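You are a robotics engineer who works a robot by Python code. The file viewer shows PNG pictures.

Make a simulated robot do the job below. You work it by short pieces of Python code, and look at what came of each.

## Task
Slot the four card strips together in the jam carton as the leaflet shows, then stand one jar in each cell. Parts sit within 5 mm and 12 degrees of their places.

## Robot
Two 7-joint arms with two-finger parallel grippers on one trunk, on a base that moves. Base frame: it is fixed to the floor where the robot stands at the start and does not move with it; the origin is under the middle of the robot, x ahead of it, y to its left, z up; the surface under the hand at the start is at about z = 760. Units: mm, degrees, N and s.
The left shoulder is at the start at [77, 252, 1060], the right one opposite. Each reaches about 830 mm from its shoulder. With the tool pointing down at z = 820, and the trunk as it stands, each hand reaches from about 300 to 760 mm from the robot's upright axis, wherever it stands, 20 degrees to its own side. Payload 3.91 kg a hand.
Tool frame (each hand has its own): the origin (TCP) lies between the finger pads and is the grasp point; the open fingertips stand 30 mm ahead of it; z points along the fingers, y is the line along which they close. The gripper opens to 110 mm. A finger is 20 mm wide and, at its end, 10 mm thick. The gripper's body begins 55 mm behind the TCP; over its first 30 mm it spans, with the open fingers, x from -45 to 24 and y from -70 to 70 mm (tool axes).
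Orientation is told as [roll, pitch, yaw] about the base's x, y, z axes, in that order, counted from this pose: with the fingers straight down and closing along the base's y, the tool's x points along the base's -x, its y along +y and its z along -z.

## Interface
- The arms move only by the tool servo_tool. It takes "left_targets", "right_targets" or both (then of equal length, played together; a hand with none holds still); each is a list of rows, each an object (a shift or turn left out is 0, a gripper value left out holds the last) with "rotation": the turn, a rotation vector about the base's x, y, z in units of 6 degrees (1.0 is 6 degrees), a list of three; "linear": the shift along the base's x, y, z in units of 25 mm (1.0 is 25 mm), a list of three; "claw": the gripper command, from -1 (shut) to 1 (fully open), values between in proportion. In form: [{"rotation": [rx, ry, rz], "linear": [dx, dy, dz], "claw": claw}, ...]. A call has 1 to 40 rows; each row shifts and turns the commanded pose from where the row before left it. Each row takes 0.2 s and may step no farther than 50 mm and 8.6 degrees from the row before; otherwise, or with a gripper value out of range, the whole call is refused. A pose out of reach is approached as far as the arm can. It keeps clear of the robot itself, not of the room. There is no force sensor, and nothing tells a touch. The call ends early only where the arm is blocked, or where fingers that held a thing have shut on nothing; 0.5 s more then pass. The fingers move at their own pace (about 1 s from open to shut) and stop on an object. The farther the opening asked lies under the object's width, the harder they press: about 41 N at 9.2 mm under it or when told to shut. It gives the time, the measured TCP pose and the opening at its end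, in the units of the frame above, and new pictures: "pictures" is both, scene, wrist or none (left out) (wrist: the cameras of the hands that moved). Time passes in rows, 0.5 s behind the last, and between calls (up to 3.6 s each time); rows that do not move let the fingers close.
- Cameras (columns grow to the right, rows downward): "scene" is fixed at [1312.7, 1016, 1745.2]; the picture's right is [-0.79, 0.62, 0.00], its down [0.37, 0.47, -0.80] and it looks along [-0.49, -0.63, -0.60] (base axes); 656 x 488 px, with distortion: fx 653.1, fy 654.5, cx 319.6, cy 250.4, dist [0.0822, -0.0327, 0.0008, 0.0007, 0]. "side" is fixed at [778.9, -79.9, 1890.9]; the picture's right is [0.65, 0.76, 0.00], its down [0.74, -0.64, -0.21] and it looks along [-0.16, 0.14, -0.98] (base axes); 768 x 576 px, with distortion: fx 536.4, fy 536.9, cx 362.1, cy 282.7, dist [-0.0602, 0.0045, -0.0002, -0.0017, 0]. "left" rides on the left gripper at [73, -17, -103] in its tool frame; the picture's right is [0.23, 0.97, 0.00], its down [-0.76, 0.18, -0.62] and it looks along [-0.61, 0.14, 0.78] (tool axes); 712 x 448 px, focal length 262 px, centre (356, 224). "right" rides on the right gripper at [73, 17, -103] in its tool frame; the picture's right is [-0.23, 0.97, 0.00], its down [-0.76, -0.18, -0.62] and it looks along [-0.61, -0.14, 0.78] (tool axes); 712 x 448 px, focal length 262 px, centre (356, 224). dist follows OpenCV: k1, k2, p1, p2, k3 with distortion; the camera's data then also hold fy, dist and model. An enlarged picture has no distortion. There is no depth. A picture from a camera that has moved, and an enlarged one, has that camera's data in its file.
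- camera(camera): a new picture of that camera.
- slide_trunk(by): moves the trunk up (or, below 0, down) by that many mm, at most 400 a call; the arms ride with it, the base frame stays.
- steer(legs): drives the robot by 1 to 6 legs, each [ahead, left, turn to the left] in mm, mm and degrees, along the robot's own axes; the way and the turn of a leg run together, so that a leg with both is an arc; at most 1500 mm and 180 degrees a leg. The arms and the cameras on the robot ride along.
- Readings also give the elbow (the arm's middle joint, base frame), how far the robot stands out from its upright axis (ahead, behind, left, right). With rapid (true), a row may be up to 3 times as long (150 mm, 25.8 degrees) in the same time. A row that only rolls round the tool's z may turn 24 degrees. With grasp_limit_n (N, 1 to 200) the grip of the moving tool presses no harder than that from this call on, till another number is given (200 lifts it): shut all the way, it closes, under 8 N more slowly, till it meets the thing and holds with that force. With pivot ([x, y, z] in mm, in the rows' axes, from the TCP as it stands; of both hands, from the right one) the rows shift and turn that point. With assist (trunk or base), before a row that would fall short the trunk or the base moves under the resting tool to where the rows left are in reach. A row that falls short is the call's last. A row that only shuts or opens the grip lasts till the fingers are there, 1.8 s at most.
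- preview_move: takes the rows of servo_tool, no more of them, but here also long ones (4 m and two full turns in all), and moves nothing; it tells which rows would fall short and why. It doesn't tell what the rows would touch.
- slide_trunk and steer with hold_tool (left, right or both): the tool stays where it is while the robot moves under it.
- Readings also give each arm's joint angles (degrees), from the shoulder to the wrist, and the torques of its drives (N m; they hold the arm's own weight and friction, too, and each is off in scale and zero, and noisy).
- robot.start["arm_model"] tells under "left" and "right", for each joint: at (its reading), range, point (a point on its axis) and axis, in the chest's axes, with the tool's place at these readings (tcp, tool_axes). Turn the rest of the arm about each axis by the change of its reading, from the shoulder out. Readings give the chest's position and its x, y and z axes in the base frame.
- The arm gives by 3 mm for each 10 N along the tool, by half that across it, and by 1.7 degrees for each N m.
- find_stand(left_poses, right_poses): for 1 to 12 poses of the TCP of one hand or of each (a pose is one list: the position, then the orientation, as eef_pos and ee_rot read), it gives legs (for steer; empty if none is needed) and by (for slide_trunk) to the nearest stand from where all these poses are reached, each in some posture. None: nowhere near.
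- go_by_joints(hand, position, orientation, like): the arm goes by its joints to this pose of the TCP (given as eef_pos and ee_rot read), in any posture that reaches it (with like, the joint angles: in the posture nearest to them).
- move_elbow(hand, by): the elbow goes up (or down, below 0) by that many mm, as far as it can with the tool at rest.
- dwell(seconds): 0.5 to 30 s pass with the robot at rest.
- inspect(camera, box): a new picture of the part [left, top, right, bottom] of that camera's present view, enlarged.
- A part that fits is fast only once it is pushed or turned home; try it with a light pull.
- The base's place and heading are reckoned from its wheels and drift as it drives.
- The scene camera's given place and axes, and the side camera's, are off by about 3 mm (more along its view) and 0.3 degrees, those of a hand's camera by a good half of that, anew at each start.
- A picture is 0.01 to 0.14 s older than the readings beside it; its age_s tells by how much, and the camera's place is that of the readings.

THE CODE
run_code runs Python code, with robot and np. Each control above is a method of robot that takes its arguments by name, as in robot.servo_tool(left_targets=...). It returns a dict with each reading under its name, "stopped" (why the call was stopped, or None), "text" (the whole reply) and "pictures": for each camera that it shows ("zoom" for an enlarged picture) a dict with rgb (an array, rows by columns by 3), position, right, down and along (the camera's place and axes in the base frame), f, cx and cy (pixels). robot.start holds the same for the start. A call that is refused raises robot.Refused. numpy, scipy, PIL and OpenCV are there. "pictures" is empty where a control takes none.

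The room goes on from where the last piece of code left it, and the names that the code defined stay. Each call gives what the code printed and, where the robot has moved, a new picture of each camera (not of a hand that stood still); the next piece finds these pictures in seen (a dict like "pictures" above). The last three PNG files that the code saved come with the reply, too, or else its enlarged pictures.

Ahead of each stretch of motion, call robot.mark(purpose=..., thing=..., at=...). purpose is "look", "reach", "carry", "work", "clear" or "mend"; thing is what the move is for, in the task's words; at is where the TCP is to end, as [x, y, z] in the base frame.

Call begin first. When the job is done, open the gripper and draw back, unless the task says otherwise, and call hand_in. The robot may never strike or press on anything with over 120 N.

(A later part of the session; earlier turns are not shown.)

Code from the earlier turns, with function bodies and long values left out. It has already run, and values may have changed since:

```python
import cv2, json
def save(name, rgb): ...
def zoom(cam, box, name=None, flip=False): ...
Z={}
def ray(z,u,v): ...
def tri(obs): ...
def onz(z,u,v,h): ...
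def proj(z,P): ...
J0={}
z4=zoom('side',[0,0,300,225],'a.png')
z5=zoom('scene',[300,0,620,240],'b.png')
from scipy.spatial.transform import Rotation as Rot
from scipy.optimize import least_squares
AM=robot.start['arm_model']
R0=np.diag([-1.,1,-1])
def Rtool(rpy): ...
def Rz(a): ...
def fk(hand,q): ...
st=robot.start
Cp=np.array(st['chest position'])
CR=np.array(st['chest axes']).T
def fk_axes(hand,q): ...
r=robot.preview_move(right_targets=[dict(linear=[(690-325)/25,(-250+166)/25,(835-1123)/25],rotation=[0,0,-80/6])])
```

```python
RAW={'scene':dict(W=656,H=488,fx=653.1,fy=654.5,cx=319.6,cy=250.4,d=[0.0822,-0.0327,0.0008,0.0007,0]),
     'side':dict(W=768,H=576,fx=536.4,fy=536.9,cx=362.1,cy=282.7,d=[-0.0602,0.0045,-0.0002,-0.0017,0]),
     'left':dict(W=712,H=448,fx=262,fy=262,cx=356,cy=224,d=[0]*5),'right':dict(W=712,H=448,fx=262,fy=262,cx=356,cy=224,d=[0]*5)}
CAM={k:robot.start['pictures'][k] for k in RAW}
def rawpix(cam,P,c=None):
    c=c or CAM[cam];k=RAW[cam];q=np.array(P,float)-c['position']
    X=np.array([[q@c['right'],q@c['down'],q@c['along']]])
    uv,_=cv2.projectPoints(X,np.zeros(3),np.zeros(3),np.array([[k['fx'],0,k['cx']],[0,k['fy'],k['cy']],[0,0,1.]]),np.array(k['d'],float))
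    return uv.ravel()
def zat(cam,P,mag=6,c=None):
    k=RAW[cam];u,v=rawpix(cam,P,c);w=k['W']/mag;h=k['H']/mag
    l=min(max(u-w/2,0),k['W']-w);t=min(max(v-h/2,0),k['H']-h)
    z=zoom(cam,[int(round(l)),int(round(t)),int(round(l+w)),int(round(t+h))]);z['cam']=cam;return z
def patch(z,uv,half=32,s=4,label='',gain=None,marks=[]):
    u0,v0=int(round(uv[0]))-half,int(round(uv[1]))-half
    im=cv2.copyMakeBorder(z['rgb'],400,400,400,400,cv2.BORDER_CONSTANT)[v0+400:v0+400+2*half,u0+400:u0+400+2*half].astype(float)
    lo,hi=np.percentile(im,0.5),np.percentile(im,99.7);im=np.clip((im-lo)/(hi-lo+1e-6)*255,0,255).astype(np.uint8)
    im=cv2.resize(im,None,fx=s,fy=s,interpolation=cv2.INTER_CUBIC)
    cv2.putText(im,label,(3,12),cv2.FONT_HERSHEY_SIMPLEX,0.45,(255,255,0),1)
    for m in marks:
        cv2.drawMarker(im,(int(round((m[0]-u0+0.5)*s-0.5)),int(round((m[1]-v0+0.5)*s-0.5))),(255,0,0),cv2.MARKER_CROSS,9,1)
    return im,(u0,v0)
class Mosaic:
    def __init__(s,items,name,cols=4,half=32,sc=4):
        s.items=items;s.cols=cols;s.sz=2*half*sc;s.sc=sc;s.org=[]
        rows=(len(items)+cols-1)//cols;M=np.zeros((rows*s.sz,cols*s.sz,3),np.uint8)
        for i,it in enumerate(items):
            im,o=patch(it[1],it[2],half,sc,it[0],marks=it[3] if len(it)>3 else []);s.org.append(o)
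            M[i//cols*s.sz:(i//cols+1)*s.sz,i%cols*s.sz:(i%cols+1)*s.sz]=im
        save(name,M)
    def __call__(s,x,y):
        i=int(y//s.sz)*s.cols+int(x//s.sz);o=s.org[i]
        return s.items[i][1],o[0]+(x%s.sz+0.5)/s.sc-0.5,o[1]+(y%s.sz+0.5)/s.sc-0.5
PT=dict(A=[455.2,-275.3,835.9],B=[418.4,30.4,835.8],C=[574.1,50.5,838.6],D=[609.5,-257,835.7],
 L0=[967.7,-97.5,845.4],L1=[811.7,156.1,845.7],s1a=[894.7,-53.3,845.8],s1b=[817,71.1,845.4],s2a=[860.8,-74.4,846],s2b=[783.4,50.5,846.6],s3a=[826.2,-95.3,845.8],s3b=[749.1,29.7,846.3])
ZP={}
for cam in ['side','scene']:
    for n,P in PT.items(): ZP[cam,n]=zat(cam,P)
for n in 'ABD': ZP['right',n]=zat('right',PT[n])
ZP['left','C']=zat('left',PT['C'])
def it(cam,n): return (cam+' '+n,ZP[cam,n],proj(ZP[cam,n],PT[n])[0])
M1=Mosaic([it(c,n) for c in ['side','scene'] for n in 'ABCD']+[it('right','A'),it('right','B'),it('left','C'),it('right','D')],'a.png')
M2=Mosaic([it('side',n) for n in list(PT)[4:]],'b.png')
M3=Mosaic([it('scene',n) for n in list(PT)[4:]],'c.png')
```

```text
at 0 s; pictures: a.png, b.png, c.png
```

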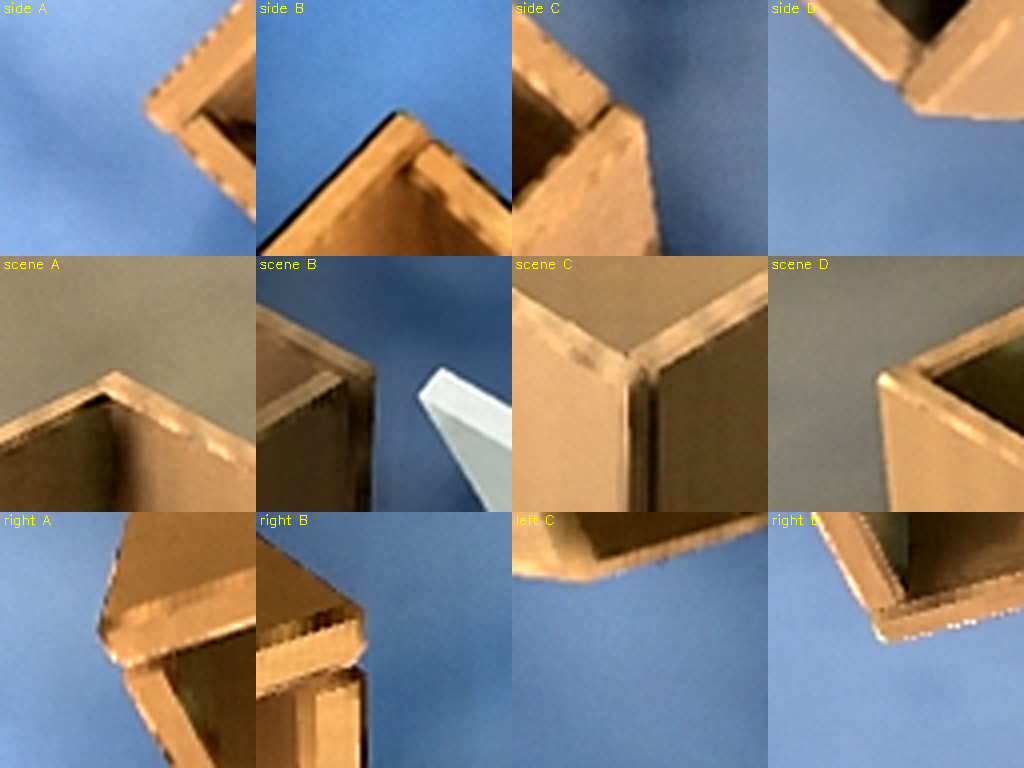

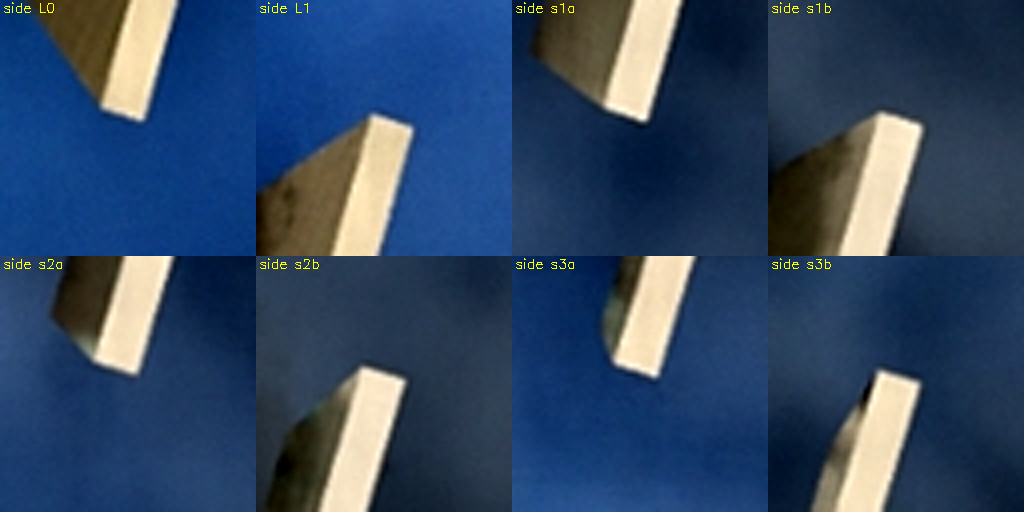

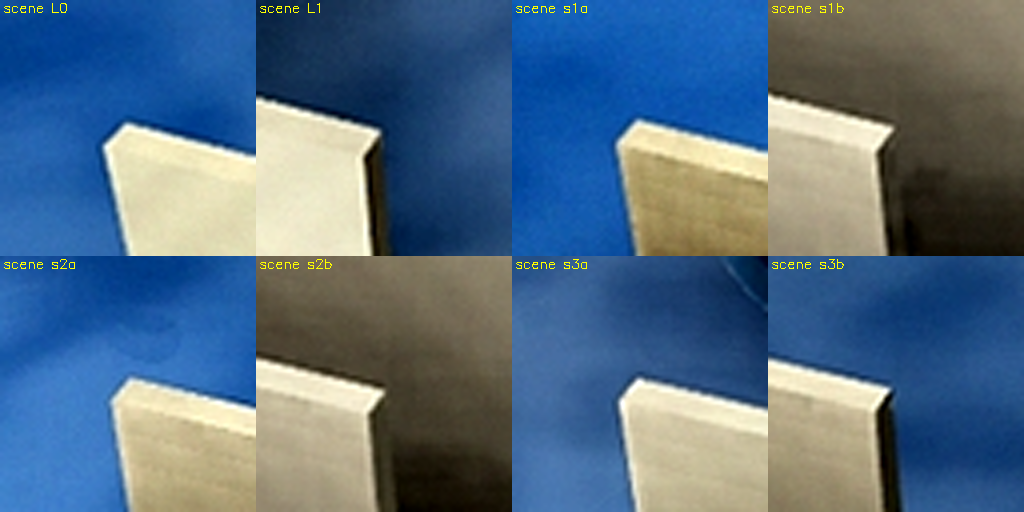

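```python
OBS=[]
def add(n,o): OBS.append((n,)+tuple(o))
for n,p in dict(Ao=(141,108),Bo=(401,110),Co=(644,123),Do=(918,116),Ai=(200,109),Bi=(408,169),Ci=(581,128),Di=(922,48)).items(): add(n,M1(*p))
for n,p in dict(Ao=(116,370),Ai=(110,396),Bo=(378,371),Co=(622,382),Do=(875,377),Di=(928,374)).items(): add(n,M1(*p))
for n,p in dict(Ao=(96,630),Ai=(158,657),Bo=(366,613),Do=(880,644),Di=(908,600)).items(): add(n,M1(*p))
for n,(a,b) in dict(L0=((101,108),(144,122)),L1=((372,114),(414,127)),s1a=((604,108),(648,123)),s1b=((880,111),(923,125)),s2a=((94,361),(137,376)),s2b=((362,366),(406,380)),s3a=((614,364),(658,378)),s3b=((878,370),(921,383))).items():
    add(n+'n',M2(*a));add(n+'f',M2(*b))
for n,(b,a) in dict(L0=((103,146),(126,123)),L1=((362,155),(382,131)),s1a=((616,143),(638,120)),s1b=((875,151),(895,128)),s2a=((110,402),(130,379)),s2b=((367,414),(386,391)),s3a=((619,401),(639,378)),s3b=((874,411),(893,389))).items():
    add(n+'n',M3(*a));add(n+'f',M3(*b))
def corr(z,e):
    Rm=Rot.from_rotvec(np.radians(e[3:6])).as_matrix();d=dict(z)
    d['position']=np.array(z['position'])+e[:3]
    for k in ['right','down','along']: d[k]=Rm@np.array(z[k])
    return d
def model(x):
    P={};cx,cy,cz,a,L,W,t=x[:7];u=Rz(a)[:,0];v=Rz(a)[:,1];c=np.array([cx,cy,cz])
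    for n,(su,sv) in dict(A=(-1,-1),B=(-1,1),C=(1,1),D=(1,-1)).items():
        P[n+'o']=c+su*u*W/2+sv*v*L/2;P[n+'i']=c+su*u*(W/2-t)+sv*v*(L/2-t)
    zt,LL,LS,th=x[7:11]
    for i,(a0,a1) in enumerate([('L0','L1'),('s1a','s1b'),('s2a','s2b'),('s3a','s3b')]):
        sx,sy,sa=x[11+3*i:14+3*i];u=Rz(sa)[:,0];v=Rz(sa)[:,1];c=np.array([sx,sy,zt]);l=LL if i==0 else LS
        for nm,sv in [(a0,-1),(a1,1)]:
            P[nm+'n']=c-u*th/2+sv*v*l/2;P[nm+'f']=c+u*th/2+sv*v*l/2
    return P
ci={'side':0,'scene':1,'right':2}
def res(x):
    P=model(x);E=x[23:].reshape(3,6);r=[]
    for n,z,u,v in OBS:
        r+=list((proj(corr(z,E[ci[z['cam']]]),P[n])[0]-[u,v])/(1.0 if n[0] in 'ABCD' else 0.5))
    r+=list((E/np.array([[3,3,4,.25,.25,.25],[3,3,3,.25,.25,.25],[1.8,1.8,1.8,.18,.18,.18]])).ravel())
    return np.array(r)
x0=np.r_[514,-113,836,7,308,156,3,846,298,147,4,890,29,31.6,856,9,31.6,822,-12,31.6,788,-33,31.6,np.zeros(18)]
s=least_squares(res,x0);X=s.x
np.set_printoptions(precision=2)
print(X[:7],X[7:11]);print(X[11:23].reshape(4,3));print(X[23:].reshape(3,6));print(np.sqrt(np.mean(s.fun**2)),np.abs(s.fun).max())
print(np.sqrt(np.diag(np.linalg.inv(s.jac.T@s.jac)))[:14])
```

```text
[ 513.17 -114.51  835.91    6.88  308.73  156.66    3.7 ] [842.36 298.97 147.73   3.64]
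[[888.84  27.75  31.47]
 [854.7    6.93  31.52]
 [820.56 -14.01  31.52]
 [786.37 -34.94  31.47]]
[[ 0.43 -2.22  1.12 -0.03  0.04  0.1 ]
 [-0.9   0.61 -0.48  0.02  0.01 -0.01]
 [ 0.17  0.58 -0.06  0.01 -0.04 -0.08]]
0.4018218740904488 1.4744030360704983
[1.63 1.9  2.14 0.1  0.73 0.41 0.13 2.07 0.67 0.33 0.07 1.67 1.74 0.11]
at 0 s; pictures: none, as the robot has not moved
```

```python
ECAM={'side':X[23:29].copy(),'scene':X[29:35].copy()}
def Ry(a): return Rot.from_euler('y',a,degrees=True).as_matrix()
def Rx(a): return Rot.from_euler('x',a,degrees=True).as_matrix()
LU=np.hypot(30,332.8);LF=np.hypot(30,307.2);A0=np.degrees(np.arctan(30/332.8)+np.arctan(30/307.2))
def wrap(a): return (np.array(a)+180)%360-180
def chest_of(b,cp=(61.5,0,1069.9),pitch=32.4):
    return np.array([b[0],b[1],0])+Rz(b[2])@np.array(cp), Rz(b[2])@Ry(pitch)
def frame(a,b):
    a=a/np.linalg.norm(a);b=b-a*(a@b);b/=np.linalg.norm(b);return np.c_[a,b,np.cross(a,b)]
def ik(hand,ch,P,Rt,sw):
    cp,cr=ch;sg=1 if hand=='left' else -1
    Sh=cp+cr@np.array([20,252*sg,0]);W=np.array(P)-190*Rt[:,2];d=W-Sh;D=np.linalg.norm(d)
    if D>=LU+LF or D<100: return []
    n=d/D;a=(LU**2-LF**2+D*D)/(2*D);r=np.sqrt(LU**2-a*a)
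    o=np.cross([0,0,1],n)*sg;o/=np.linalg.norm(o);up=np.cross(n,o)*sg
    E=Sh+a*n+r*(np.cos(np.radians(sw))*o+np.sin(np.radians(sw))*up)
    q4=A0+180-np.degrees(np.arccos((LU**2+LF**2-D*D)/(2*LU*LF)))
    e0=np.array([30,0,-332.8]);w0=e0+Ry(-q4)@np.array([-30,0,-307.2])
    R3=frame(cr.T@(E-Sh),cr.T@d)@frame(e0,w0).T
    Rw=(R3@Ry(-q4)).T@cr.T@Rt@R0.T
    y,x,z=Rot.from_matrix(R3).as_euler('YXZ',degrees=True);a5,a6,a7=Rot.from_matrix(Rw).as_euler('ZYZ',degrees=True)
    out=[];rg=np.array(AM[hand]['range'])
    for (y_,x_,z_) in [(y,x,z),(y+180,180-x,z+180)]:
        for (b5,b6,b7) in [(a5,a6,a7),(a5+180,-a6,a7+180)]:
            q=wrap([-y_,sg*x_,sg*z_,q4,sg*b5,-b6,sg*b7]);m=np.minimum(q-rg[:,0],rg[:,1]-q).min()
            if m>-0.5: out.append((q,m,E))
    return out
def scan(hand,ch,P,rpy,s6,show=(0,30)):
    ok=[];txt=''
    for sw in range(-60,125,5):
        for q,m,E in ik(hand,ch,P,Rtool(rpy) if np.shape(rpy)==(3,) else rpy,sw):
            if q[1]<90 and np.sign(q[5])==s6:
                ok.append(sw)
                if sw in show: txt+='\n      sw%d q%s E%s'%(sw,np.round(q).astype(int).tolist(),np.round(E).astype(int).tolist())
    print(hand,np.round(P).astype(int).tolist(),rpy if np.shape(rpy)==(3,) else '',(min(ok),max(ok),len(ok)) if ok else None,txt)
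scan('left',chest_of([0,0,0]),[531.7,292.5,1019.7],[0,0,0],-1,show=(-15,-10))
KEY=[([889,28,845],-58.5),([889,28,960],-58.5),([513,-114,960],-83),([513,-114,836],-83),([504,-39,920],7),([504,-39,836],7),([522,-190,836],7)]
print('D');
for P,y in KEY: scan('left',chest_of([150,-70,-20]),P,[0,0,y],-1)
print('B')
for P,y in KEY: scan('right',chest_of([100,310,30]),P,[0,0,y],1,show=(-20,10))
```

```text
left [532, 292, 1020] [0, 0, 0] (-15, 30, 10) 
      sw-15 q[127, 48, -70, 94, 95, -113, 48] E[320, 481, 1087]
      sw-10 q[132, 49, -77, 94, 98, -109, 47] E[314, 484, 1105]
D
left [889, 28, 845] [0, 0, -58.5] (-60, 50, 23) 
      sw0 q[120, 37, -90, 57, 89, -88, -18] E[637, 206, 1047]
      sw30 q[136, 32, -125, 57, 116, -73, -21] E[636, 189, 1110]
left [889, 28, 960] [0, 0, -58.5] (-35, 45, 17) 
      sw0 q[132, 35, -92, 54, 94, -98, -19] E[635, 199, 1107]
      sw30 q[147, 31, -127, 54, 121, -84, -23] E[623, 185, 1166]
left [513, -114, 960] [0, 0, -83] (-20, 40, 13) 
      sw0 q[131, 29, -81, 127, 104, -96, 37] E[639, 165, 1111]
      sw30 q[160, 27, -110, 127, 117, -70, 27] E[588, 171, 1242]
left [513, -114, 836] [0, 0, -83] (-30, 65, 20) 
      sw0 q[119, 30, -93, 130, 85, -88, 37] E[642, 166, 1040]
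      sw30 q[147, 22, -121, 130, 96, -60, 37] E[622, 132, 1177]
left [504, -39, 920] [0, 0, 7] (-20, 35, 12) 
      sw0 q[129, 43, -84, 141, 101, -93, 126] E[626, 244, 1090]
      sw30 q[164, 37, -120, 141, 110, -65, 118] E[579, 234, 1233]
left [504, -39, 836] [0, 0, 7] (-25, 55, 17) 
      sw0 q[118, 43, -94, 142, 83, -88, 126] E[627, 244, 1039]
      sw30 q[151, 33, -127, 142, 90, -59, 128] E[614, 203, 1183]
left [522, -190, 836] [0, 0, 7] (-30, 70, 21) 
      sw0 q[119, 17, -93, 115, 86, -88, 125] E[640, 95, 1041]
      sw30 q[144, 11, -117, 115, 101, -62, 124] E[618, 67, 1167]
B
right [889, 28, 845] [0, 0, -58.5] (-60, 120, 23) 
      sw-20 q[101, 61, -53, 51, -109, 97, -107] E[586, -24, 1009]
      sw10 q[127, 64, -104, 51, -82, 84, -105] E[587, -29, 1066]
right [889, 28, 960] [0, 0, -58.5] (-45, 120, 20) 
      sw-20 q[123, 61, -69, 47, -105, 106, -107] E[593, -16, 1073]
      sw10 q[147, 60, -117, 47, -77, 94, -107] E[585, -20, 1124]
right [513, -114, 960] [0, 0, -83] (-20, -5, 4) 
      sw-20 q[-45, 46, 105, 127, -83, 114, -74] E[245, -197, 1021]
right [513, -114, 836] [0, 0, -83] (-30, 10, 9) 
      sw-20 q[-32, 38, 78, 129, -103, 106, -80] E[221, -175, 947]
      sw10 q[-65, 42, 85, 129, -92, 79, -76] E[221, -194, 1088]
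right [504, -39, 920] [0, 0, 7] (-20, 0, 5) 
      sw-20 q[-38, 48, 93, 140, -84, 112, -148] E[265, -195, 993]
right [504, -39, 836] [0, 0, 7] (-25, 10, 8) 
      sw-20 q[-29, 41, 72, 141, -102, 107, -154] E[241, -177, 941]
      sw10 q[-66, 47, 86, 141, -94, 79, -149] E[247, -199, 1089]
right [522, -190, 836] [0, 0, 7] None
at 0 s; pictures: none, as the robot has not moved
```

```python
def rows_long(p0,R_0,way):
    rows=[];p=np.array(p0,float);Rc=R_0
    for P,Rt in way:
        rows.append(dict(linear=((np.array(P)-p)/25).tolist(),rotation=(Rot.from_matrix(Rt@Rc.T).as_rotvec(degrees=True)/6).tolist()));p=np.array(P,float);Rc=Rt
    return rows
def virt(b,P,yaw): return Rz(-b[2])@(np.array(P,float)-[b[0],b[1],0]), Rtool([0,0,yaw-b[2]])
path=[([620,80,1090],-10),([889,28,930],-58.5),([889,28,845],-58.5),([889,28,970],-58.5),([513,-114,970],-83),([513,-114,836],-83),([513,-114,930],-83),([855,7,930],-58.5),([855,7,845],-58.5),([855,7,970],-58.5),([522,-190,970],7),([522,-190,836],7),([522,-190,930],7),([786,-35,930],-58.5),([786,-35,845],-58.5),([786,-35,970],-58.5),([504,-39,970],7),([504,-39,836],7)]
for b in [(126,345,20),(108,330,25),(91,314,30),(77,297,35),(63,278,40)]:
    r=robot.preview_move(right_targets=rows_long(st['right_eef_pos'],Rtool([0,0,0]),[virt(b,P,y) for P,y in path]));print(b,r['text'])
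zoom('left',[560,300,712,448],'a.png');zoom('left',[500,0,712,150],'b.png');zoom('side',[400,0,768,276],'c.png');
```

```text
(126, 345, 20) right hand would fall short: row 11, 12, 13 (row 11: joint 6, 7 at its end (1 is at the shoulder); short by 26.0 mm and 4.0 degrees; another posture of the arm reaches the last pose; with assist the robot looks for a place from which the rows are in reach)
(108, 330, 25) right hand would fall short: row 11, 12, 13 (row 11: joint 6, 7 at its end (1 is at the shoulder); short by 25.0 mm and 4.0 degrees; another posture of the arm reaches the last pose; with assist the robot looks for a place from which the rows are in reach)
(91, 314, 30) right hand would fall short: row 11, 12, 13 (row 11: joint 7 at its end (1 is at the shoulder); short by 29.0 mm and 5.0 degrees; another posture of the arm reaches the last pose; with assist the robot looks for a place from which the rows are in reach)
(77, 297, 35) right hand would fall short: row 11, 12, 13 (row 11: joint 7 at its end (1 is at the shoulder); short by 27.0 mm and 5.0 degrees; another posture of the arm reaches the last pose; with assist the robot looks for a place from which the rows are in reach)
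(63, 278, 40) right hand would fall short: row 11, 12, 13 (row 11: joint 6, 7 at its end (1 is at the shoulder); short by 26.0 mm and 4.0 degrees; another posture of the arm reaches the last pose; with assist the robot looks for a place from which the rows are in reach)
at 0 s; pictures: scene, side, a.png, b.png, c.png
```

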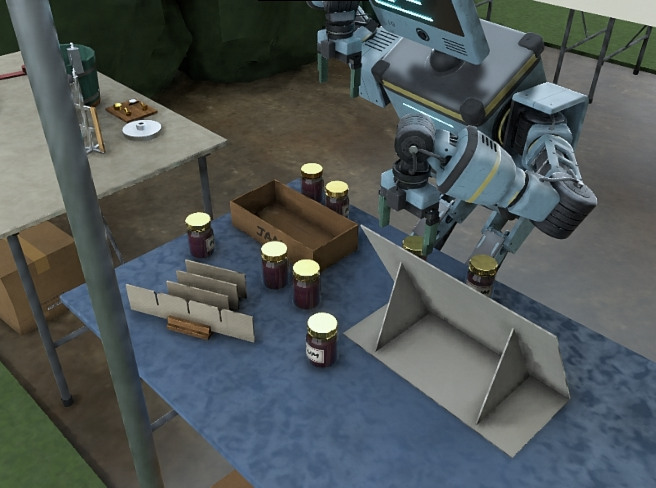

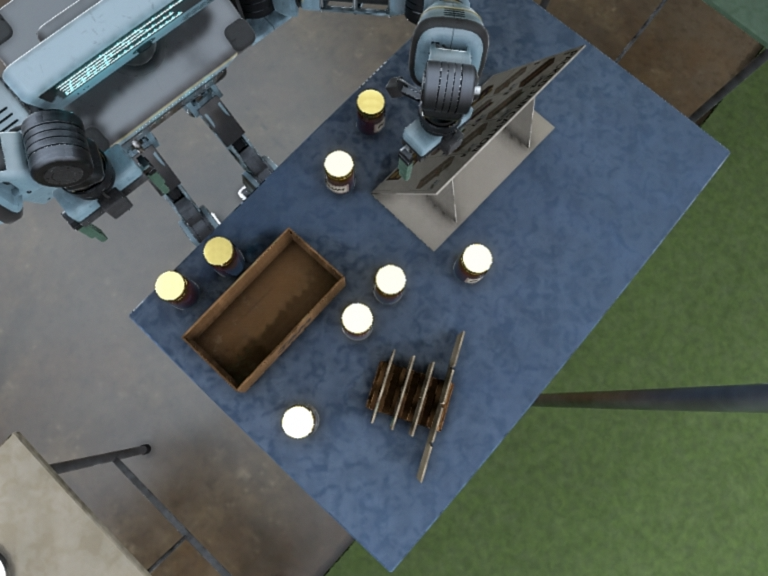

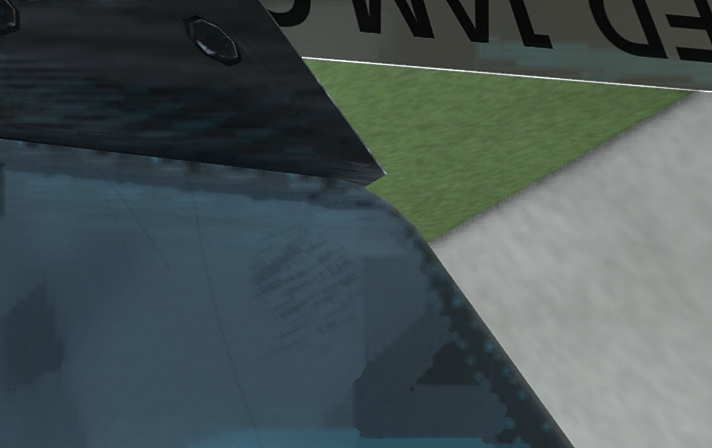

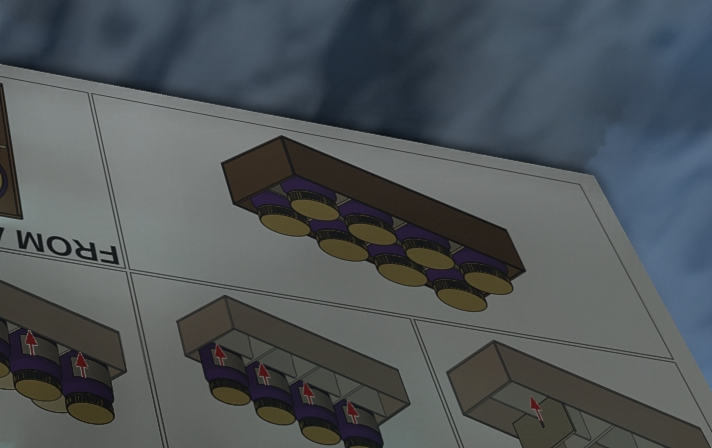

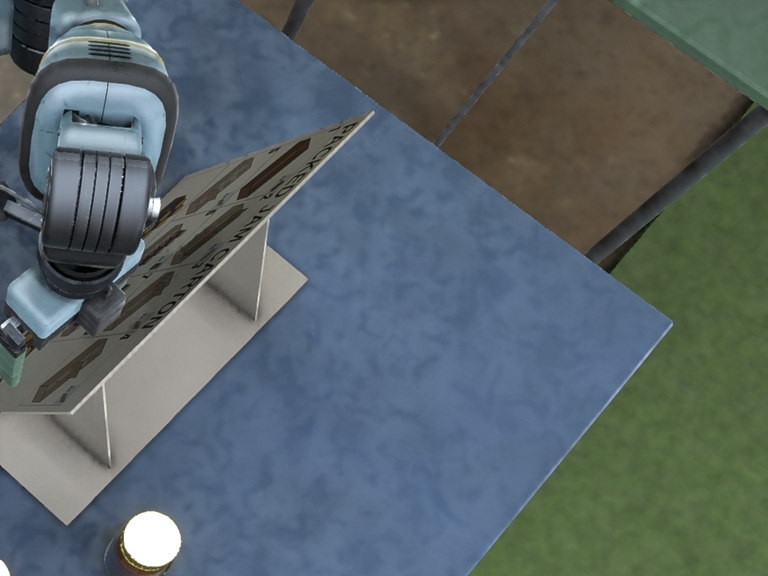

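```python
def Rty(yaw,tilt=0): return Rz(yaw)@Ry(tilt)@R0   # tilt>0: wrist leans toward the heading 'yaw'
def virt(b,P,yaw,tilt=0): return Rz(-b[2])@(np.array(P,float)-[b[0],b[1],0]), Rty(yaw-b[2],tilt)
def base_for(sh,th): 
    o=Rz(th)@[78,-252,0];return (round(sh[0]-o[0]),round(sh[1]-o[1]),th)
def mkpath(t):
    return [([620,80,1090],-10),([889,28,930],-58.5),([889,28,845],-58.5),([889,28,970],-58.5),([513,-114,970],-83),([513,-114,836],-83),([513,-114,930],-83),([855,7,930],-58.5),([855,7,845],-58.5),([855,7,970],-58.5),([522,-190,970],7),([522,-190,836],7),([522,-190,930],7),([786,-35,930],-58.5,t),([786,-35,845],-58.5,t),([786,-35,970],-58.5,t),([504,-39,970],7,t),([504,-39,836],7,t)]
out=[]
for sh,th,t in [((275,0),30,14),((278,30),30,12),((278,30),35,12),((278,30),25,12),((275,60),30,8),((270,80),30,0),((270,100),30,0)]:
    b=base_for(sh,th)
    r=robot.preview_move(right_targets=rows_long(st['right_eef_pos'],Rtool([0,0,0]),[virt(b,*w) for w in mkpath(t)]));print(sh,b,t,r['text'])
```

```text
(275, 0) (81, 179, 30) 14 every row is in reach
(278, 30) (84, 209, 30) 12 every row is in reach
(278, 30) (70, 192, 35) 12 every row is in reach
(278, 30) (101, 225, 25) 12 every row is in reach
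(275, 60) (81, 239, 30) 8 every row is in reach
(270, 80) (76, 259, 30) 0 every row is in reach
(270, 100) (76, 279, 30) 0 right hand would fall short: row 12, 13 (row 12: joint 6, 7 at its end (1 is at the shoulder); short by 113.0 mm and 0.0 degrees; another posture of the arm reaches the last pose; with assist the robot looks for a place from which the rows are in reach)
at 0 s; pictures: scene, side
```

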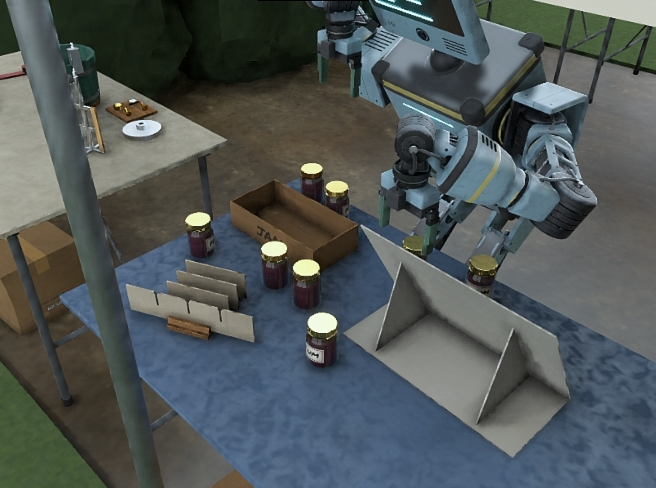

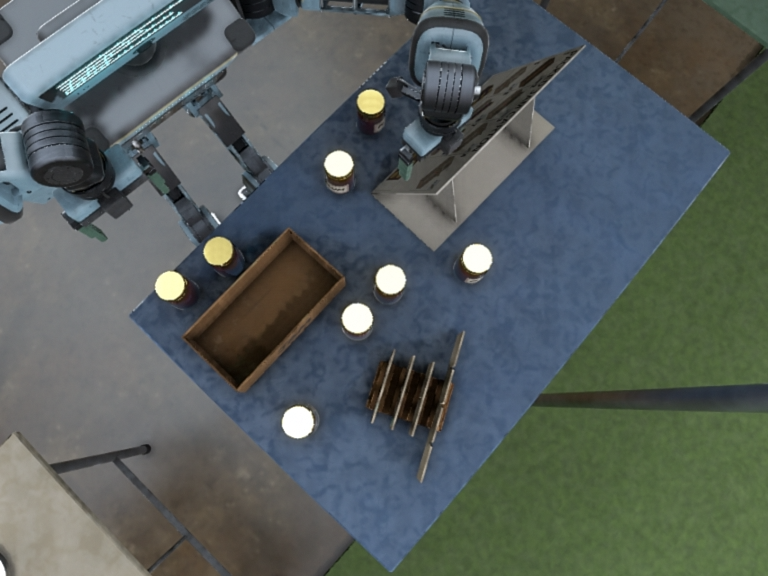

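```python
from scipy.ndimage import map_coordinates, gaussian_filter
def zc(cam,P,mag=6): return corr(zat(cam,P,mag),ECAM[cam])
def circ(c,r,n=90):
    a=np.linspace(0,2*np.pi,n,endpoint=False);return np.c_[c[0]+r*np.cos(a),c[1]+r*np.sin(a),np.full(n,c[2])]
def lid_edge(z,c):
    im=z['rgb'].astype(float);u,v=proj(z,c)[0];g=gaussian_filter(im[...,0]*.5+im[...,1]*.5,0.8)
    ref=np.median(g[int(v)-10:int(v)+10,int(u)-10:int(u)+10]);m=(g>0.8*ref).astype(np.uint8)
    m=cv2.morphologyEx(m,cv2.MORPH_OPEN,cv2.getStructuringElement(cv2.MORPH_ELLIPSE,(21,21)))
    n,lab=cv2.connectedComponents(m);m=(lab==lab[int(v),int(u)]).astype(np.uint8)
    return max(cv2.findContours(m,cv2.RETR_EXTERNAL,cv2.CHAIN_APPROX_NONE)[0],key=len)[:,0,:].astype(float)
def onz_many(z,uv,h):
    d=np.array(z['along'])+np.outer((uv[:,0]-z['cx'])/z['f'],z['right'])+np.outer((uv[:,1]-z['cy'])/z['f'],z['down'])
    return z['position']+d*((h-z['position'][2])/d[:,2])[:,None]
def fit_lid(z,c,h):
    Q=onz_many(z,lid_edge(z,c),h)[:,:2]
    s=least_squares(lambda x:np.linalg.norm(Q-x[:2],axis=1)-x[2],[*Q.mean(0),28],loss='soft_l1',f_scale=0.2)
    return s.x,np.median(np.abs(s.fun))
ZJ={}
for i in range(1,9):
    n='j%d'%i;c=np.r_[J0[n][:2]-[1,1],862]
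    for cam in ['side','scene']: ZJ[cam,n]=zc(cam,c)
    a,ea=fit_lid(ZJ['side',n],c,862);txt=''
    if i<7:
        b,eb=fit_lid(ZJ['scene',n],c,862)
        x,e=tri([(ZJ['side',n],*proj(ZJ['side',n],[a[0],a[1],862])[0]),(ZJ['scene',n],*proj(ZJ['scene',n],[b[0],b[1],862])[0])]);txt=(b,round(eb,2),x,np.array(e))
    print(n,a,round(ea,2),txt)
Mosaic([('side j%d'%i,ZJ['side','j%d'%i],proj(ZJ['side','j%d'%i],J0['j%d'%i]-[0,0,45])[0]) for i in range(1,9)],'a.png',cols=4,half=160,sc=1)
Mosaic([('scene j%d'%i,ZJ['scene','j%d'%i],proj(ZJ['scene','j%d'%i],J0['j%d'%i]-[0,0,45])[0]) for i in range(1,9)],'b.png',cols=4,half=160,sc=1)
b=base_for((275,50),30);print(b)
pj=[([620,80,1090],-10),([733,-197,875],-38),([565,-223,990],-38),([565,-223,878],-38),([658,12,875],-38),([555,-148,990],-38),([643,112,875],-38),([546,-72,990],-38),([723,150,930],-38,12),([723,271,875],-38,12),([723,150,990],-38,12),([537,3,990],-38,12),([537,3,878],-38,12)]
print(robot.preview_move(right_targets=rows_long(st['right_eef_pos'],Rtool([0,0,0]),[virt(b,*w) for w in pj]))['text'])
```

```text
j1 [ 364.88 -227.84   28.62] 0.15 (array([ 366.9 , -225.25,   28.5 ]), np.float64(0.19), array([ 364.27, -228.35,  859.75]), array([0.39, 0.39]))
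j2 [ 371.66 -111.95   28.46] 0.2 (array([ 373.16, -109.22,   28.46]), np.float64(0.25), array([ 370.81, -112.09,  859.73]), array([0.12, 0.12]))
j3 [ 732.14 -201.24   28.66] 0.09 (array([ 733.64, -198.49,   28.6 ]), np.float64(0.15), array([ 732.15, -201.59,  859.68]), array([0.15, 0.15]))
j4 [655.84  10.45  28.54] 0.09 (array([657.34,  13.18,  28.58]), np.float64(0.13), array([655.66,  10.6 , 859.69]), array([0.13, 0.13]))
j5 [640.35 110.37  28.5 ] 0.08 (array([641.97, 113.16,  28.6 ]), np.float64(0.15), array([640.15, 110.76, 859.6 ]), array([0.16, 0.16]))
j6 [721.09 269.78  28.57] 0.09 (array([722.65, 272.63,  28.56]), np.float64(0.13), array([721.05, 270.6 , 859.55]), array([0.11, 0.11]))
j7 [386.7  191.43  28.54] 0.1 
j8 [321.33 336.01  28.51] 0.11 
(81, 229, 30)
every row is in reach
at 0 s; pictures: scene, side, a.png, b.png
```

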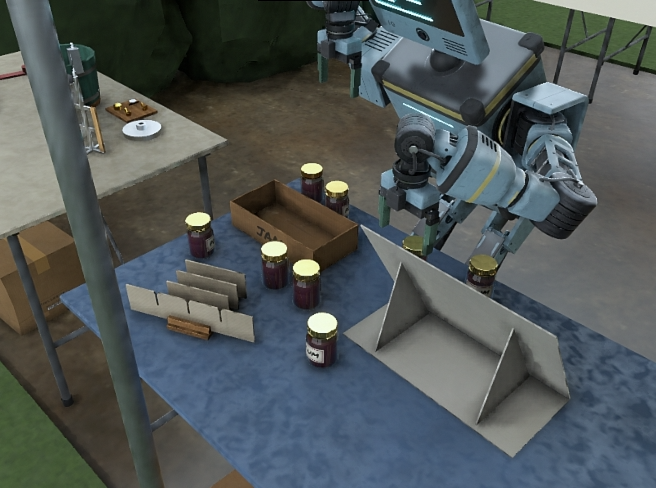

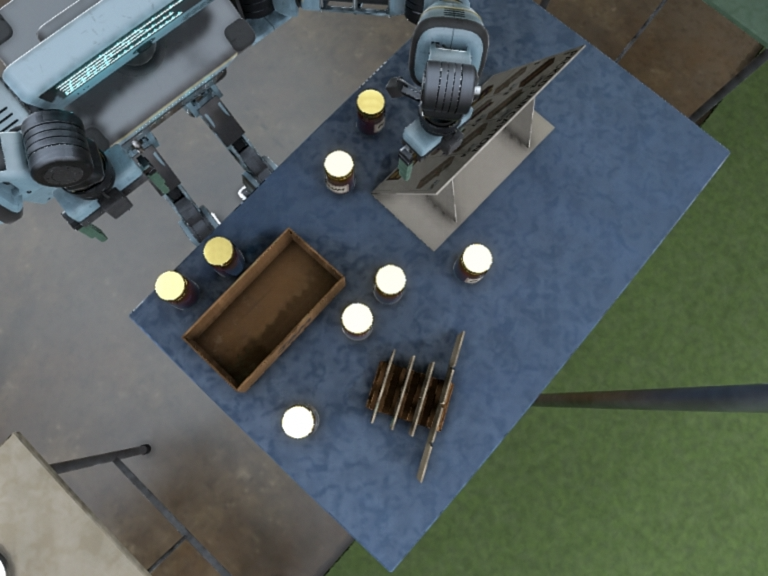

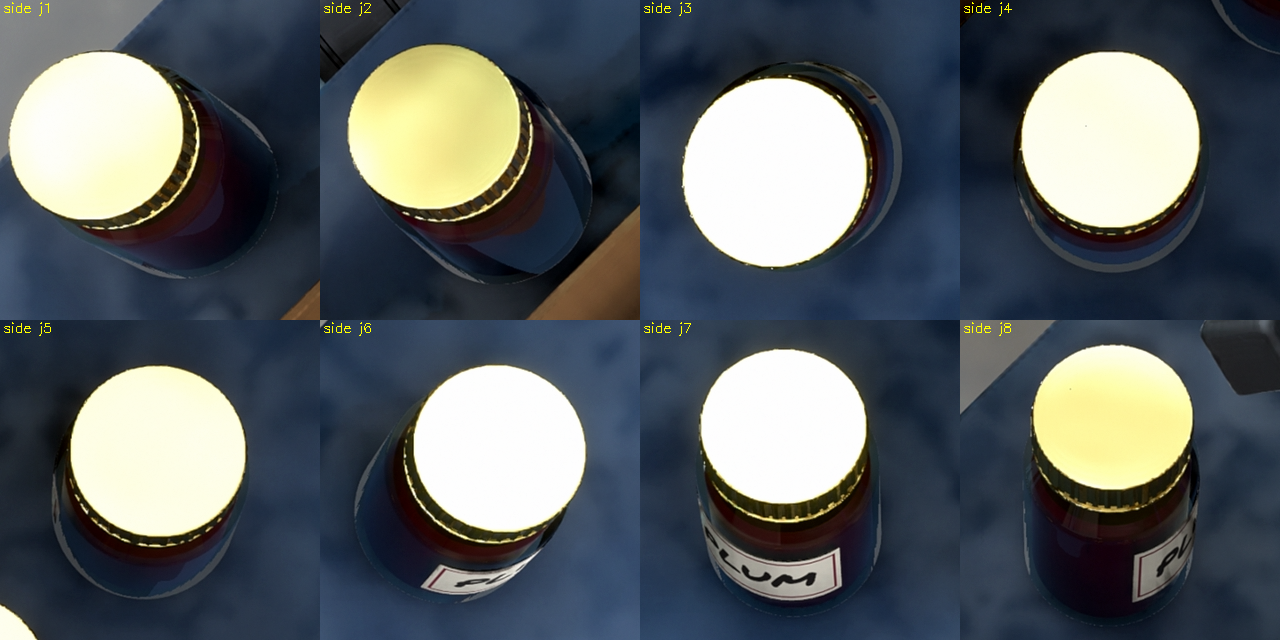

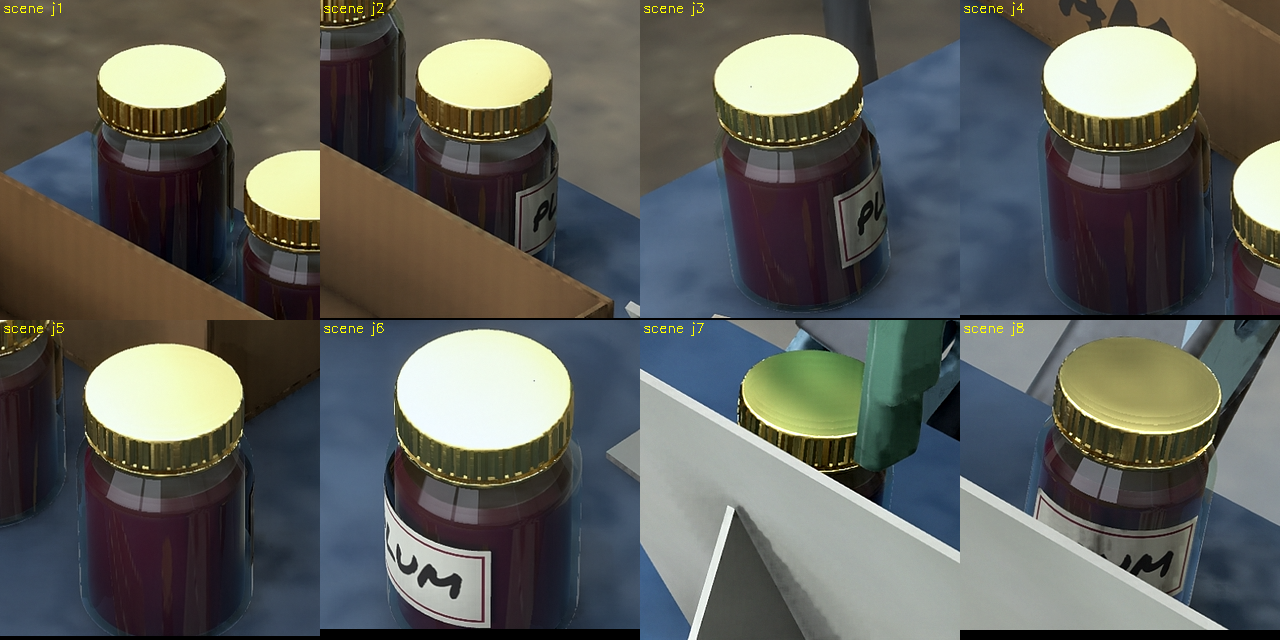

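```python
JAR={}
for i in range(1,9):
    n='j%d'%i;a,_=fit_lid(ZJ['side',n],np.r_[J0[n][:2]-[1,1],862],859.7);JAR[n]=np.r_[a[:2],859.7]
print(JAR)
CART=dict(c=X[:3].copy(),a=X[3]);STR={n:dict(c=np.r_[X[11+3*i:13+3*i],X[7]],a=X[13+3*i]) for i,n in enumerate(['L','s1','s2','s3'])}
def onplane(z,u,v,p0,n):
    p,d=ray(z,u,v);return p+d*((p0-p)@n)/(d@n)
z=corr(Z['sc_slot'],ECAM['scene']);Rs=Rz(STR['L']['a']);c=STR['L']['c']
for nm,uv in dict(m1l=(80,159),m1r=(110,167),c1r=(102,176),b1l=(101,240),b1r=(113,243),m2l=(268,208),m2r=(299,215),c2r=(289,226),b2l=(288,291),b2r=(300,293),m3l=(463,259),m3r=(494,267),c3r=(484,279),b3l=(480,342),b3r=(492,345),bot=(50,294),bot2=(600,444)).items():
    print(nm,Rs.T@(onplane(z,*uv,c+Rs[:,0]*1.8,Rs[:,0])-c))
c=STR['s1']['c']
for nm,uv in dict(l=(343,217),r=(355,220)).items(): print('s1 slot',nm,Rs.T@(onplane(z,*uv,c+Rs[:,0]*1.8,Rs[:,0])-c))
c=STR['s3']['c'];print('s3 bottom',Rs.T@(onplane(z,636,203,c+Rs[:,0]*1.8,Rs[:,0])-c))
z=corr(Z['scene_c'],ECAM['scene']);Rc_=Rz(CART['a']);c=CART['c']
print('carton foot',Rc_.T@(onplane(z,520,398,c+Rc_[:,1]*154.3,Rc_[:,1])-c), Rc_.T@(onplane(z,140,309,c+Rc_[:,0]*78.3,Rc_[:,0])-c))
print('floor',Rc_.T@(onplane(z,247,173,c-Rc_[:,1]*150.8,Rc_[:,1])-c))
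def arc(b,leg,n=20):
    out=[];x,y,t=b
    for i in range(n):
        d=Rz(t+leg[2]/n/2)@[leg[0]/n,leg[1]/n,0];x+=d[0];y+=d[1];t+=leg[2]/n;out.append((x,y,t))
    return out
def leg_to(b0,b1):
    dt=b1[2]-b0[2];h=np.radians(dt)/2;k=h/np.sin(h) if abs(h)>1e-6 else 1
    d=Rz(-b0[2]-dt/2)@[b1[0]-b0[0],b1[1]-b0[1],0]*k;return [float(d[0]),float(d[1]),float(dt)]
la,lb,lc=np.array([602,241,1024.]),np.array([568,609,1024.]),np.array([454,233,760.]);ln=np.cross(lb-la,lc-la);ln/=np.linalg.norm(ln);print(ln)
leg=leg_to((-0.6,1.5,-0.1),(81,229,30));print(leg)
tips=np.array([[541,358,990],[541,228,990],[576,363,1075],[576,223,1075]])
print([round(min((Rz(t)@p+[x,y,0]-la)@ln for p in tips)) for x,y,t in arc((0,0,0),leg)])
```

```text
{'j1': array([ 363.95, -228.17,  859.7 ]), 'j2': array([ 370.75, -112.02,  859.7 ]), 'j3': array([ 732.03, -201.5 ,  859.7 ]), 'j4': array([655.56,  10.66, 859.7 ]), 'j5': array([640.04, 110.8 , 859.7 ]), 'j6': array([720.96, 270.57, 859.7 ]), 'j7': array([385.83, 192.04, 859.7 ]), 'j8': array([320.31, 336.94, 859.7 ])}
m1l [  1.8  -80.58   1.29]
m1r [  1.8  -68.42   1.22]
c1r [  1.8  -72.57  -4.16]
b1l [  1.8  -78.38 -35.9 ]
b1r [  1.8  -73.42 -35.79]
m2l [ 1.8  -5.28  1.38]
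m2r [1.8  6.98 1.91]
c2r [ 1.8   2.17 -4.6 ]
b2l [  1.8   -2.53 -36.35]
b2r [  1.8    2.34 -35.75]
m3l [ 1.8  70.42  1.38]
m3r [ 1.8  82.24  1.44]
c3r [ 1.8  77.75 -5.45]
b3l [  1.8   73.11 -36.15]
b3r [  1.8   77.77 -36.04]
bot [   1.8  -105.71  -70.47]
bot2 [  1.8  116.47 -70.31]
s1 slot l [  1.8   -2.63 -34.52]
s1 slot r [  1.8    2.25 -34.46]
s3 bottom [  1.8   72.65 -70.  ]
carton foot [-21.64 154.3  -72.43] [ 78.3  -84.55 -76.18]
floor [ -72.61 -150.8   -71.3 ]
[-0.87 -0.08  0.49]
[139.12180373293717, 201.0526108865865, 30.1]
[27, 28, 30, 31, 30, 31, 31, 33, 35, 37, 40, 44, 48, 53, 58, 64, 70, 77, 84, 92]
at 0 s; pictures: none, as the robot has not moved
```

```python
robot.mark(purpose='reach',thing='long card strip',at=[889,28,845])
r=robot.steer(legs=[[139,201,30.1]]);print(r['text']);last=r
```

```text
t: 2.7
left_eef_pos: [391.2, 751.7, 1020.6]
left_ee_rot: [0.0, -0.1, 30.4]
left_gripper_width: 110.0
left_joint angles: [123.8, 47.3, -65.7, 94.2, 93.0, -115.2, 47.8]
left_joint torques: [17.05, -1.11, 7.37, -0.68, 0.01, 0.08, 0.04]
left_elbow: [117.1, 806.0, 1078.3]
right_eef_pos: [445.4, 250.1, 1124.9]
right_ee_rot: [-0.1, -0.1, 30.2]
right_gripper_width: 110.2
right_joint angles: [9.3, 139.5, 65.4, 121.7, -37.4, 87.4, -111.4]
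right_joint torques: [9.47, 4.08, 5.61, -6.22, 0.05, 0.02, -0.09]
right_elbow: [472.8, -58.8, 1302.4]
trunk travel left (down, up): [-322.0, 192.0]
robot x, y, heading: [79.7, 230.1, 30.5]
stands out: [584.0, 312.0, 556.0, 521.0]
chest position: [132.7, 260.9, 1070.5]
chest axes: [[0.7288, 0.4261, -0.536], [-0.5049, 0.8632, -0.0003], [0.4625, 0.2708, 0.8442]]
at 3 s; pictures: scene, right, left, side
```

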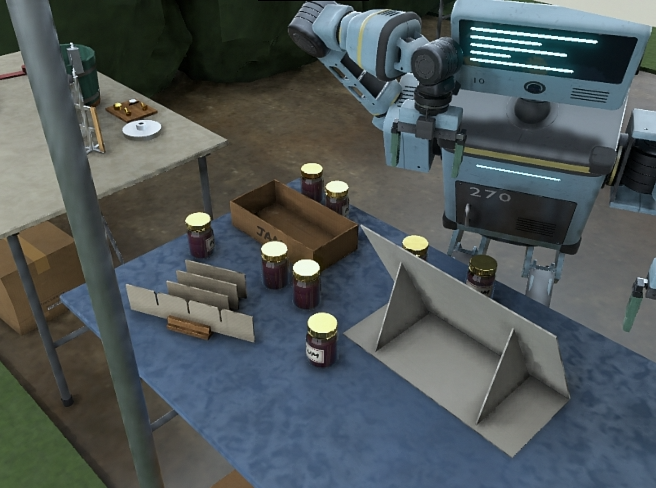

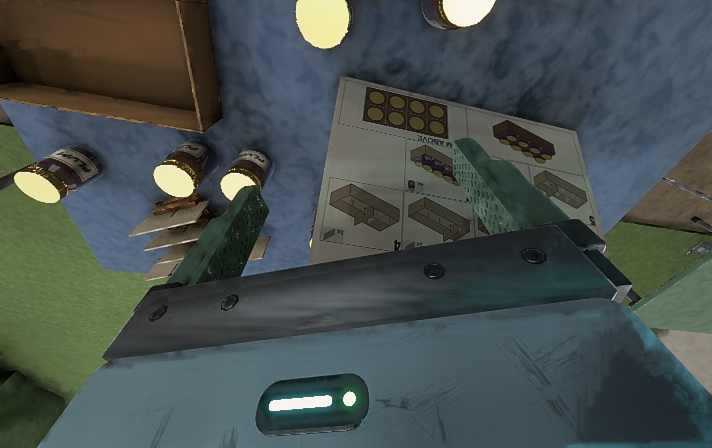

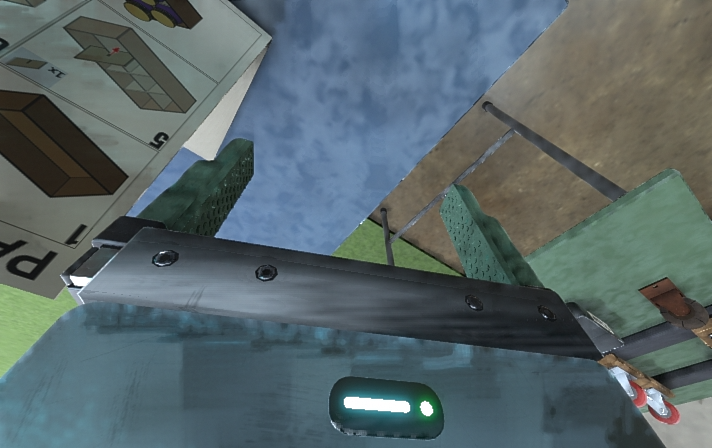

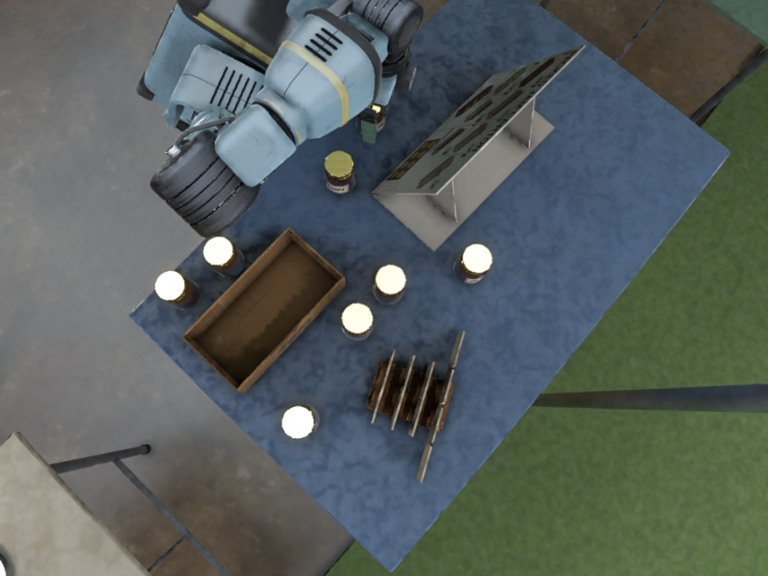

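```python
from scipy.spatial.transform import Slerp
def handcam(h): return robot.camera(camera=h)['pictures'][h]
c=handcam('right')
for n in ['j3','j4']:
    z=zat('right',JAR[n],4,c);a,e=fit_lid(z,JAR[n],859.7);print(n,a[:2]-JAR[n][:2],a[2],e)
def build(p0,Ra,way,step=42,rstep=8.0,blend=0):
    """way: list of (P,R[,claw[,step]]); corners rounded by blend mm; gives rows"""
    Ps=[np.array(p0,float)]+[np.array(w[0],float) for w in way];Rs=[Ra]+[w[1] for w in way]
    T=[0]
    for i,w in enumerate(way):
        s_=w[3] if len(w)>3 and w[3] else step
        T.append(T[-1]+max(np.linalg.norm(Ps[i+1]-Ps[i])/s_,np.degrees(Rot.from_matrix(Rs[i+1]@Rs[i].T).magnitude())/rstep,1e-3))
    T=np.array(T);n=int(np.ceil(T[-1]-1e-6));ts=np.linspace(0,T[-1],n+1);Ps=np.array(Ps)
    sl=Slerp(T,Rot.from_matrix(Rs))
    def pos(t): return np.array([np.interp(t,T,Ps[:,k]) for k in range(3)])
    pts=[]
    for t in ts:
        w=min(blend,t,T[-1]-t);pts.append(np.mean([pos(t+d) for d in np.linspace(-w,w,11)],0))
    rs=sl(np.clip(ts,0,T[-1]));rows=[]
    for i in range(n):
        row=dict(linear=((pts[i+1]-pts[i])/25).tolist(),rotation=((rs[i+1]*rs[i].inv()).as_rotvec(degrees=True)/6).tolist())
        w=way[min(np.searchsorted(T,ts[i]+1e-9,side='right')-1,len(way)-1)]
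        if len(w)>2 and w[2] is not None: row['claw']=float(w[2]/55-1)
        rows.append(row)
    return rows
CMD={'right':[np.array(last['right_eef_pos'],float),Rtool([-0.05,-0.1,30.3])],'left':[np.array(last['left_eef_pos'],float),Rtool([0,0,30.3])]}
def brief(r,h):
    print('t',r['t'],'stopped',r['stopped'],'pos',r[h+'_eef_pos'],'rot',r[h+'_ee_rot'],'w',r[h+'_gripper_width'],'\n cmd',CMD[h][0],'q',r[h+'_joint angles'],'\n tq',r[h+'_joint torques'],'elbow',r[h+'_elbow'],'chest',r['chest position'])
def go(h,way,dry=False,extra={},**kw):
    global last
    rows=build(*CMD[h],way,**kw)
    if dry: print(len(rows),'rows:',robot.preview_move(**{h+'_targets':rows})['text']);return
    last=robot.servo_tool(**{h+'_targets':rows},**extra);CMD[h]=[np.array(way[-1][0],float),way[-1][1]];brief(last,h)
    if last['stopped']: print(last['text'])
    return last
way=[([590,60,1100],Rty(-10),30),([889,28,915],Rty(-58.5),30)]
go('right',way,dry=True,blend=2)
pp=[([590,60,1100],-10)]+mkpath(10)[1:]
print(robot.preview_move(right_targets=rows_long(*CMD['right'],[(w[0],Rty(*w[1:])) for w in pp]))['text'])
```

```text
j3 [ 2.12 -0.22] 28.92623950468168 0.18007921506193725
j4 [1.22 0.14] 28.75095298477611 0.12251322974394441
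15 rows: every row is in reach
every row is in reach
at 3 s; pictures: scene, side, 111_zoom.png, 112_zoom.png
```

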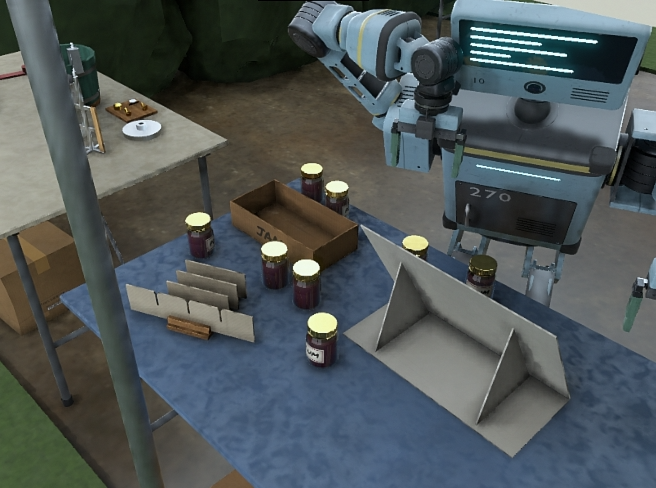

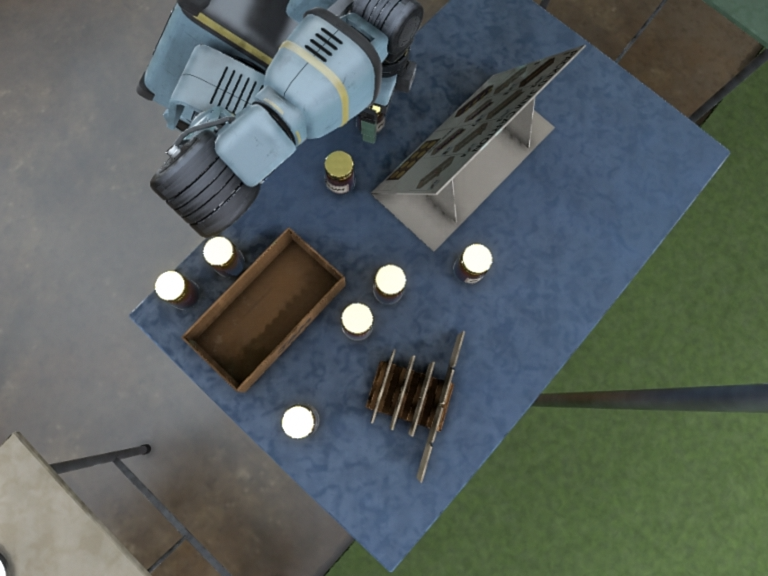

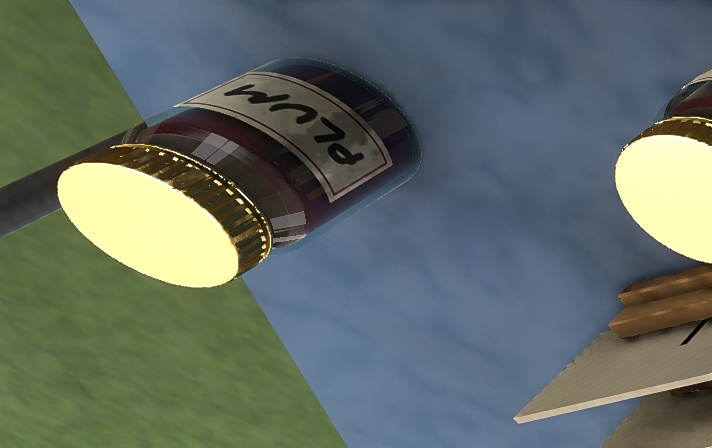

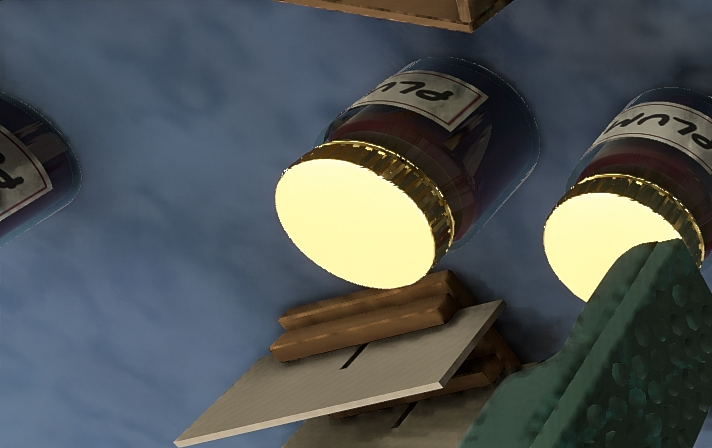

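```python
robot.mark(purpose='reach',thing='long card strip',at=[889,28,845])
r=go('right',[([590,60,1100],Rty(-10),26),([885,28,920],Rty(-58.5),26),([889.3,27.8,888],Rty(-58.5),26)],blend=1.5)
```

```text
t 6.4 stopped None pos [890.5, 25.4, 886.7] rot [0.2, 0.0, -58.6] w 26.0 
 cmd [889.3  27.8 888. ] q [-36.4, 132.1, 39.4, 44.0, -54.7, 77.9, -105.2] 
 tq [18.63, 5.84, 5.32, -4.8, 0.1, 0.07, -0.19] elbow [591.7, -34.0, 1124.1] chest [132.1, 260.2, 1069.3]
at 6 s; pictures: scene, right, side
```

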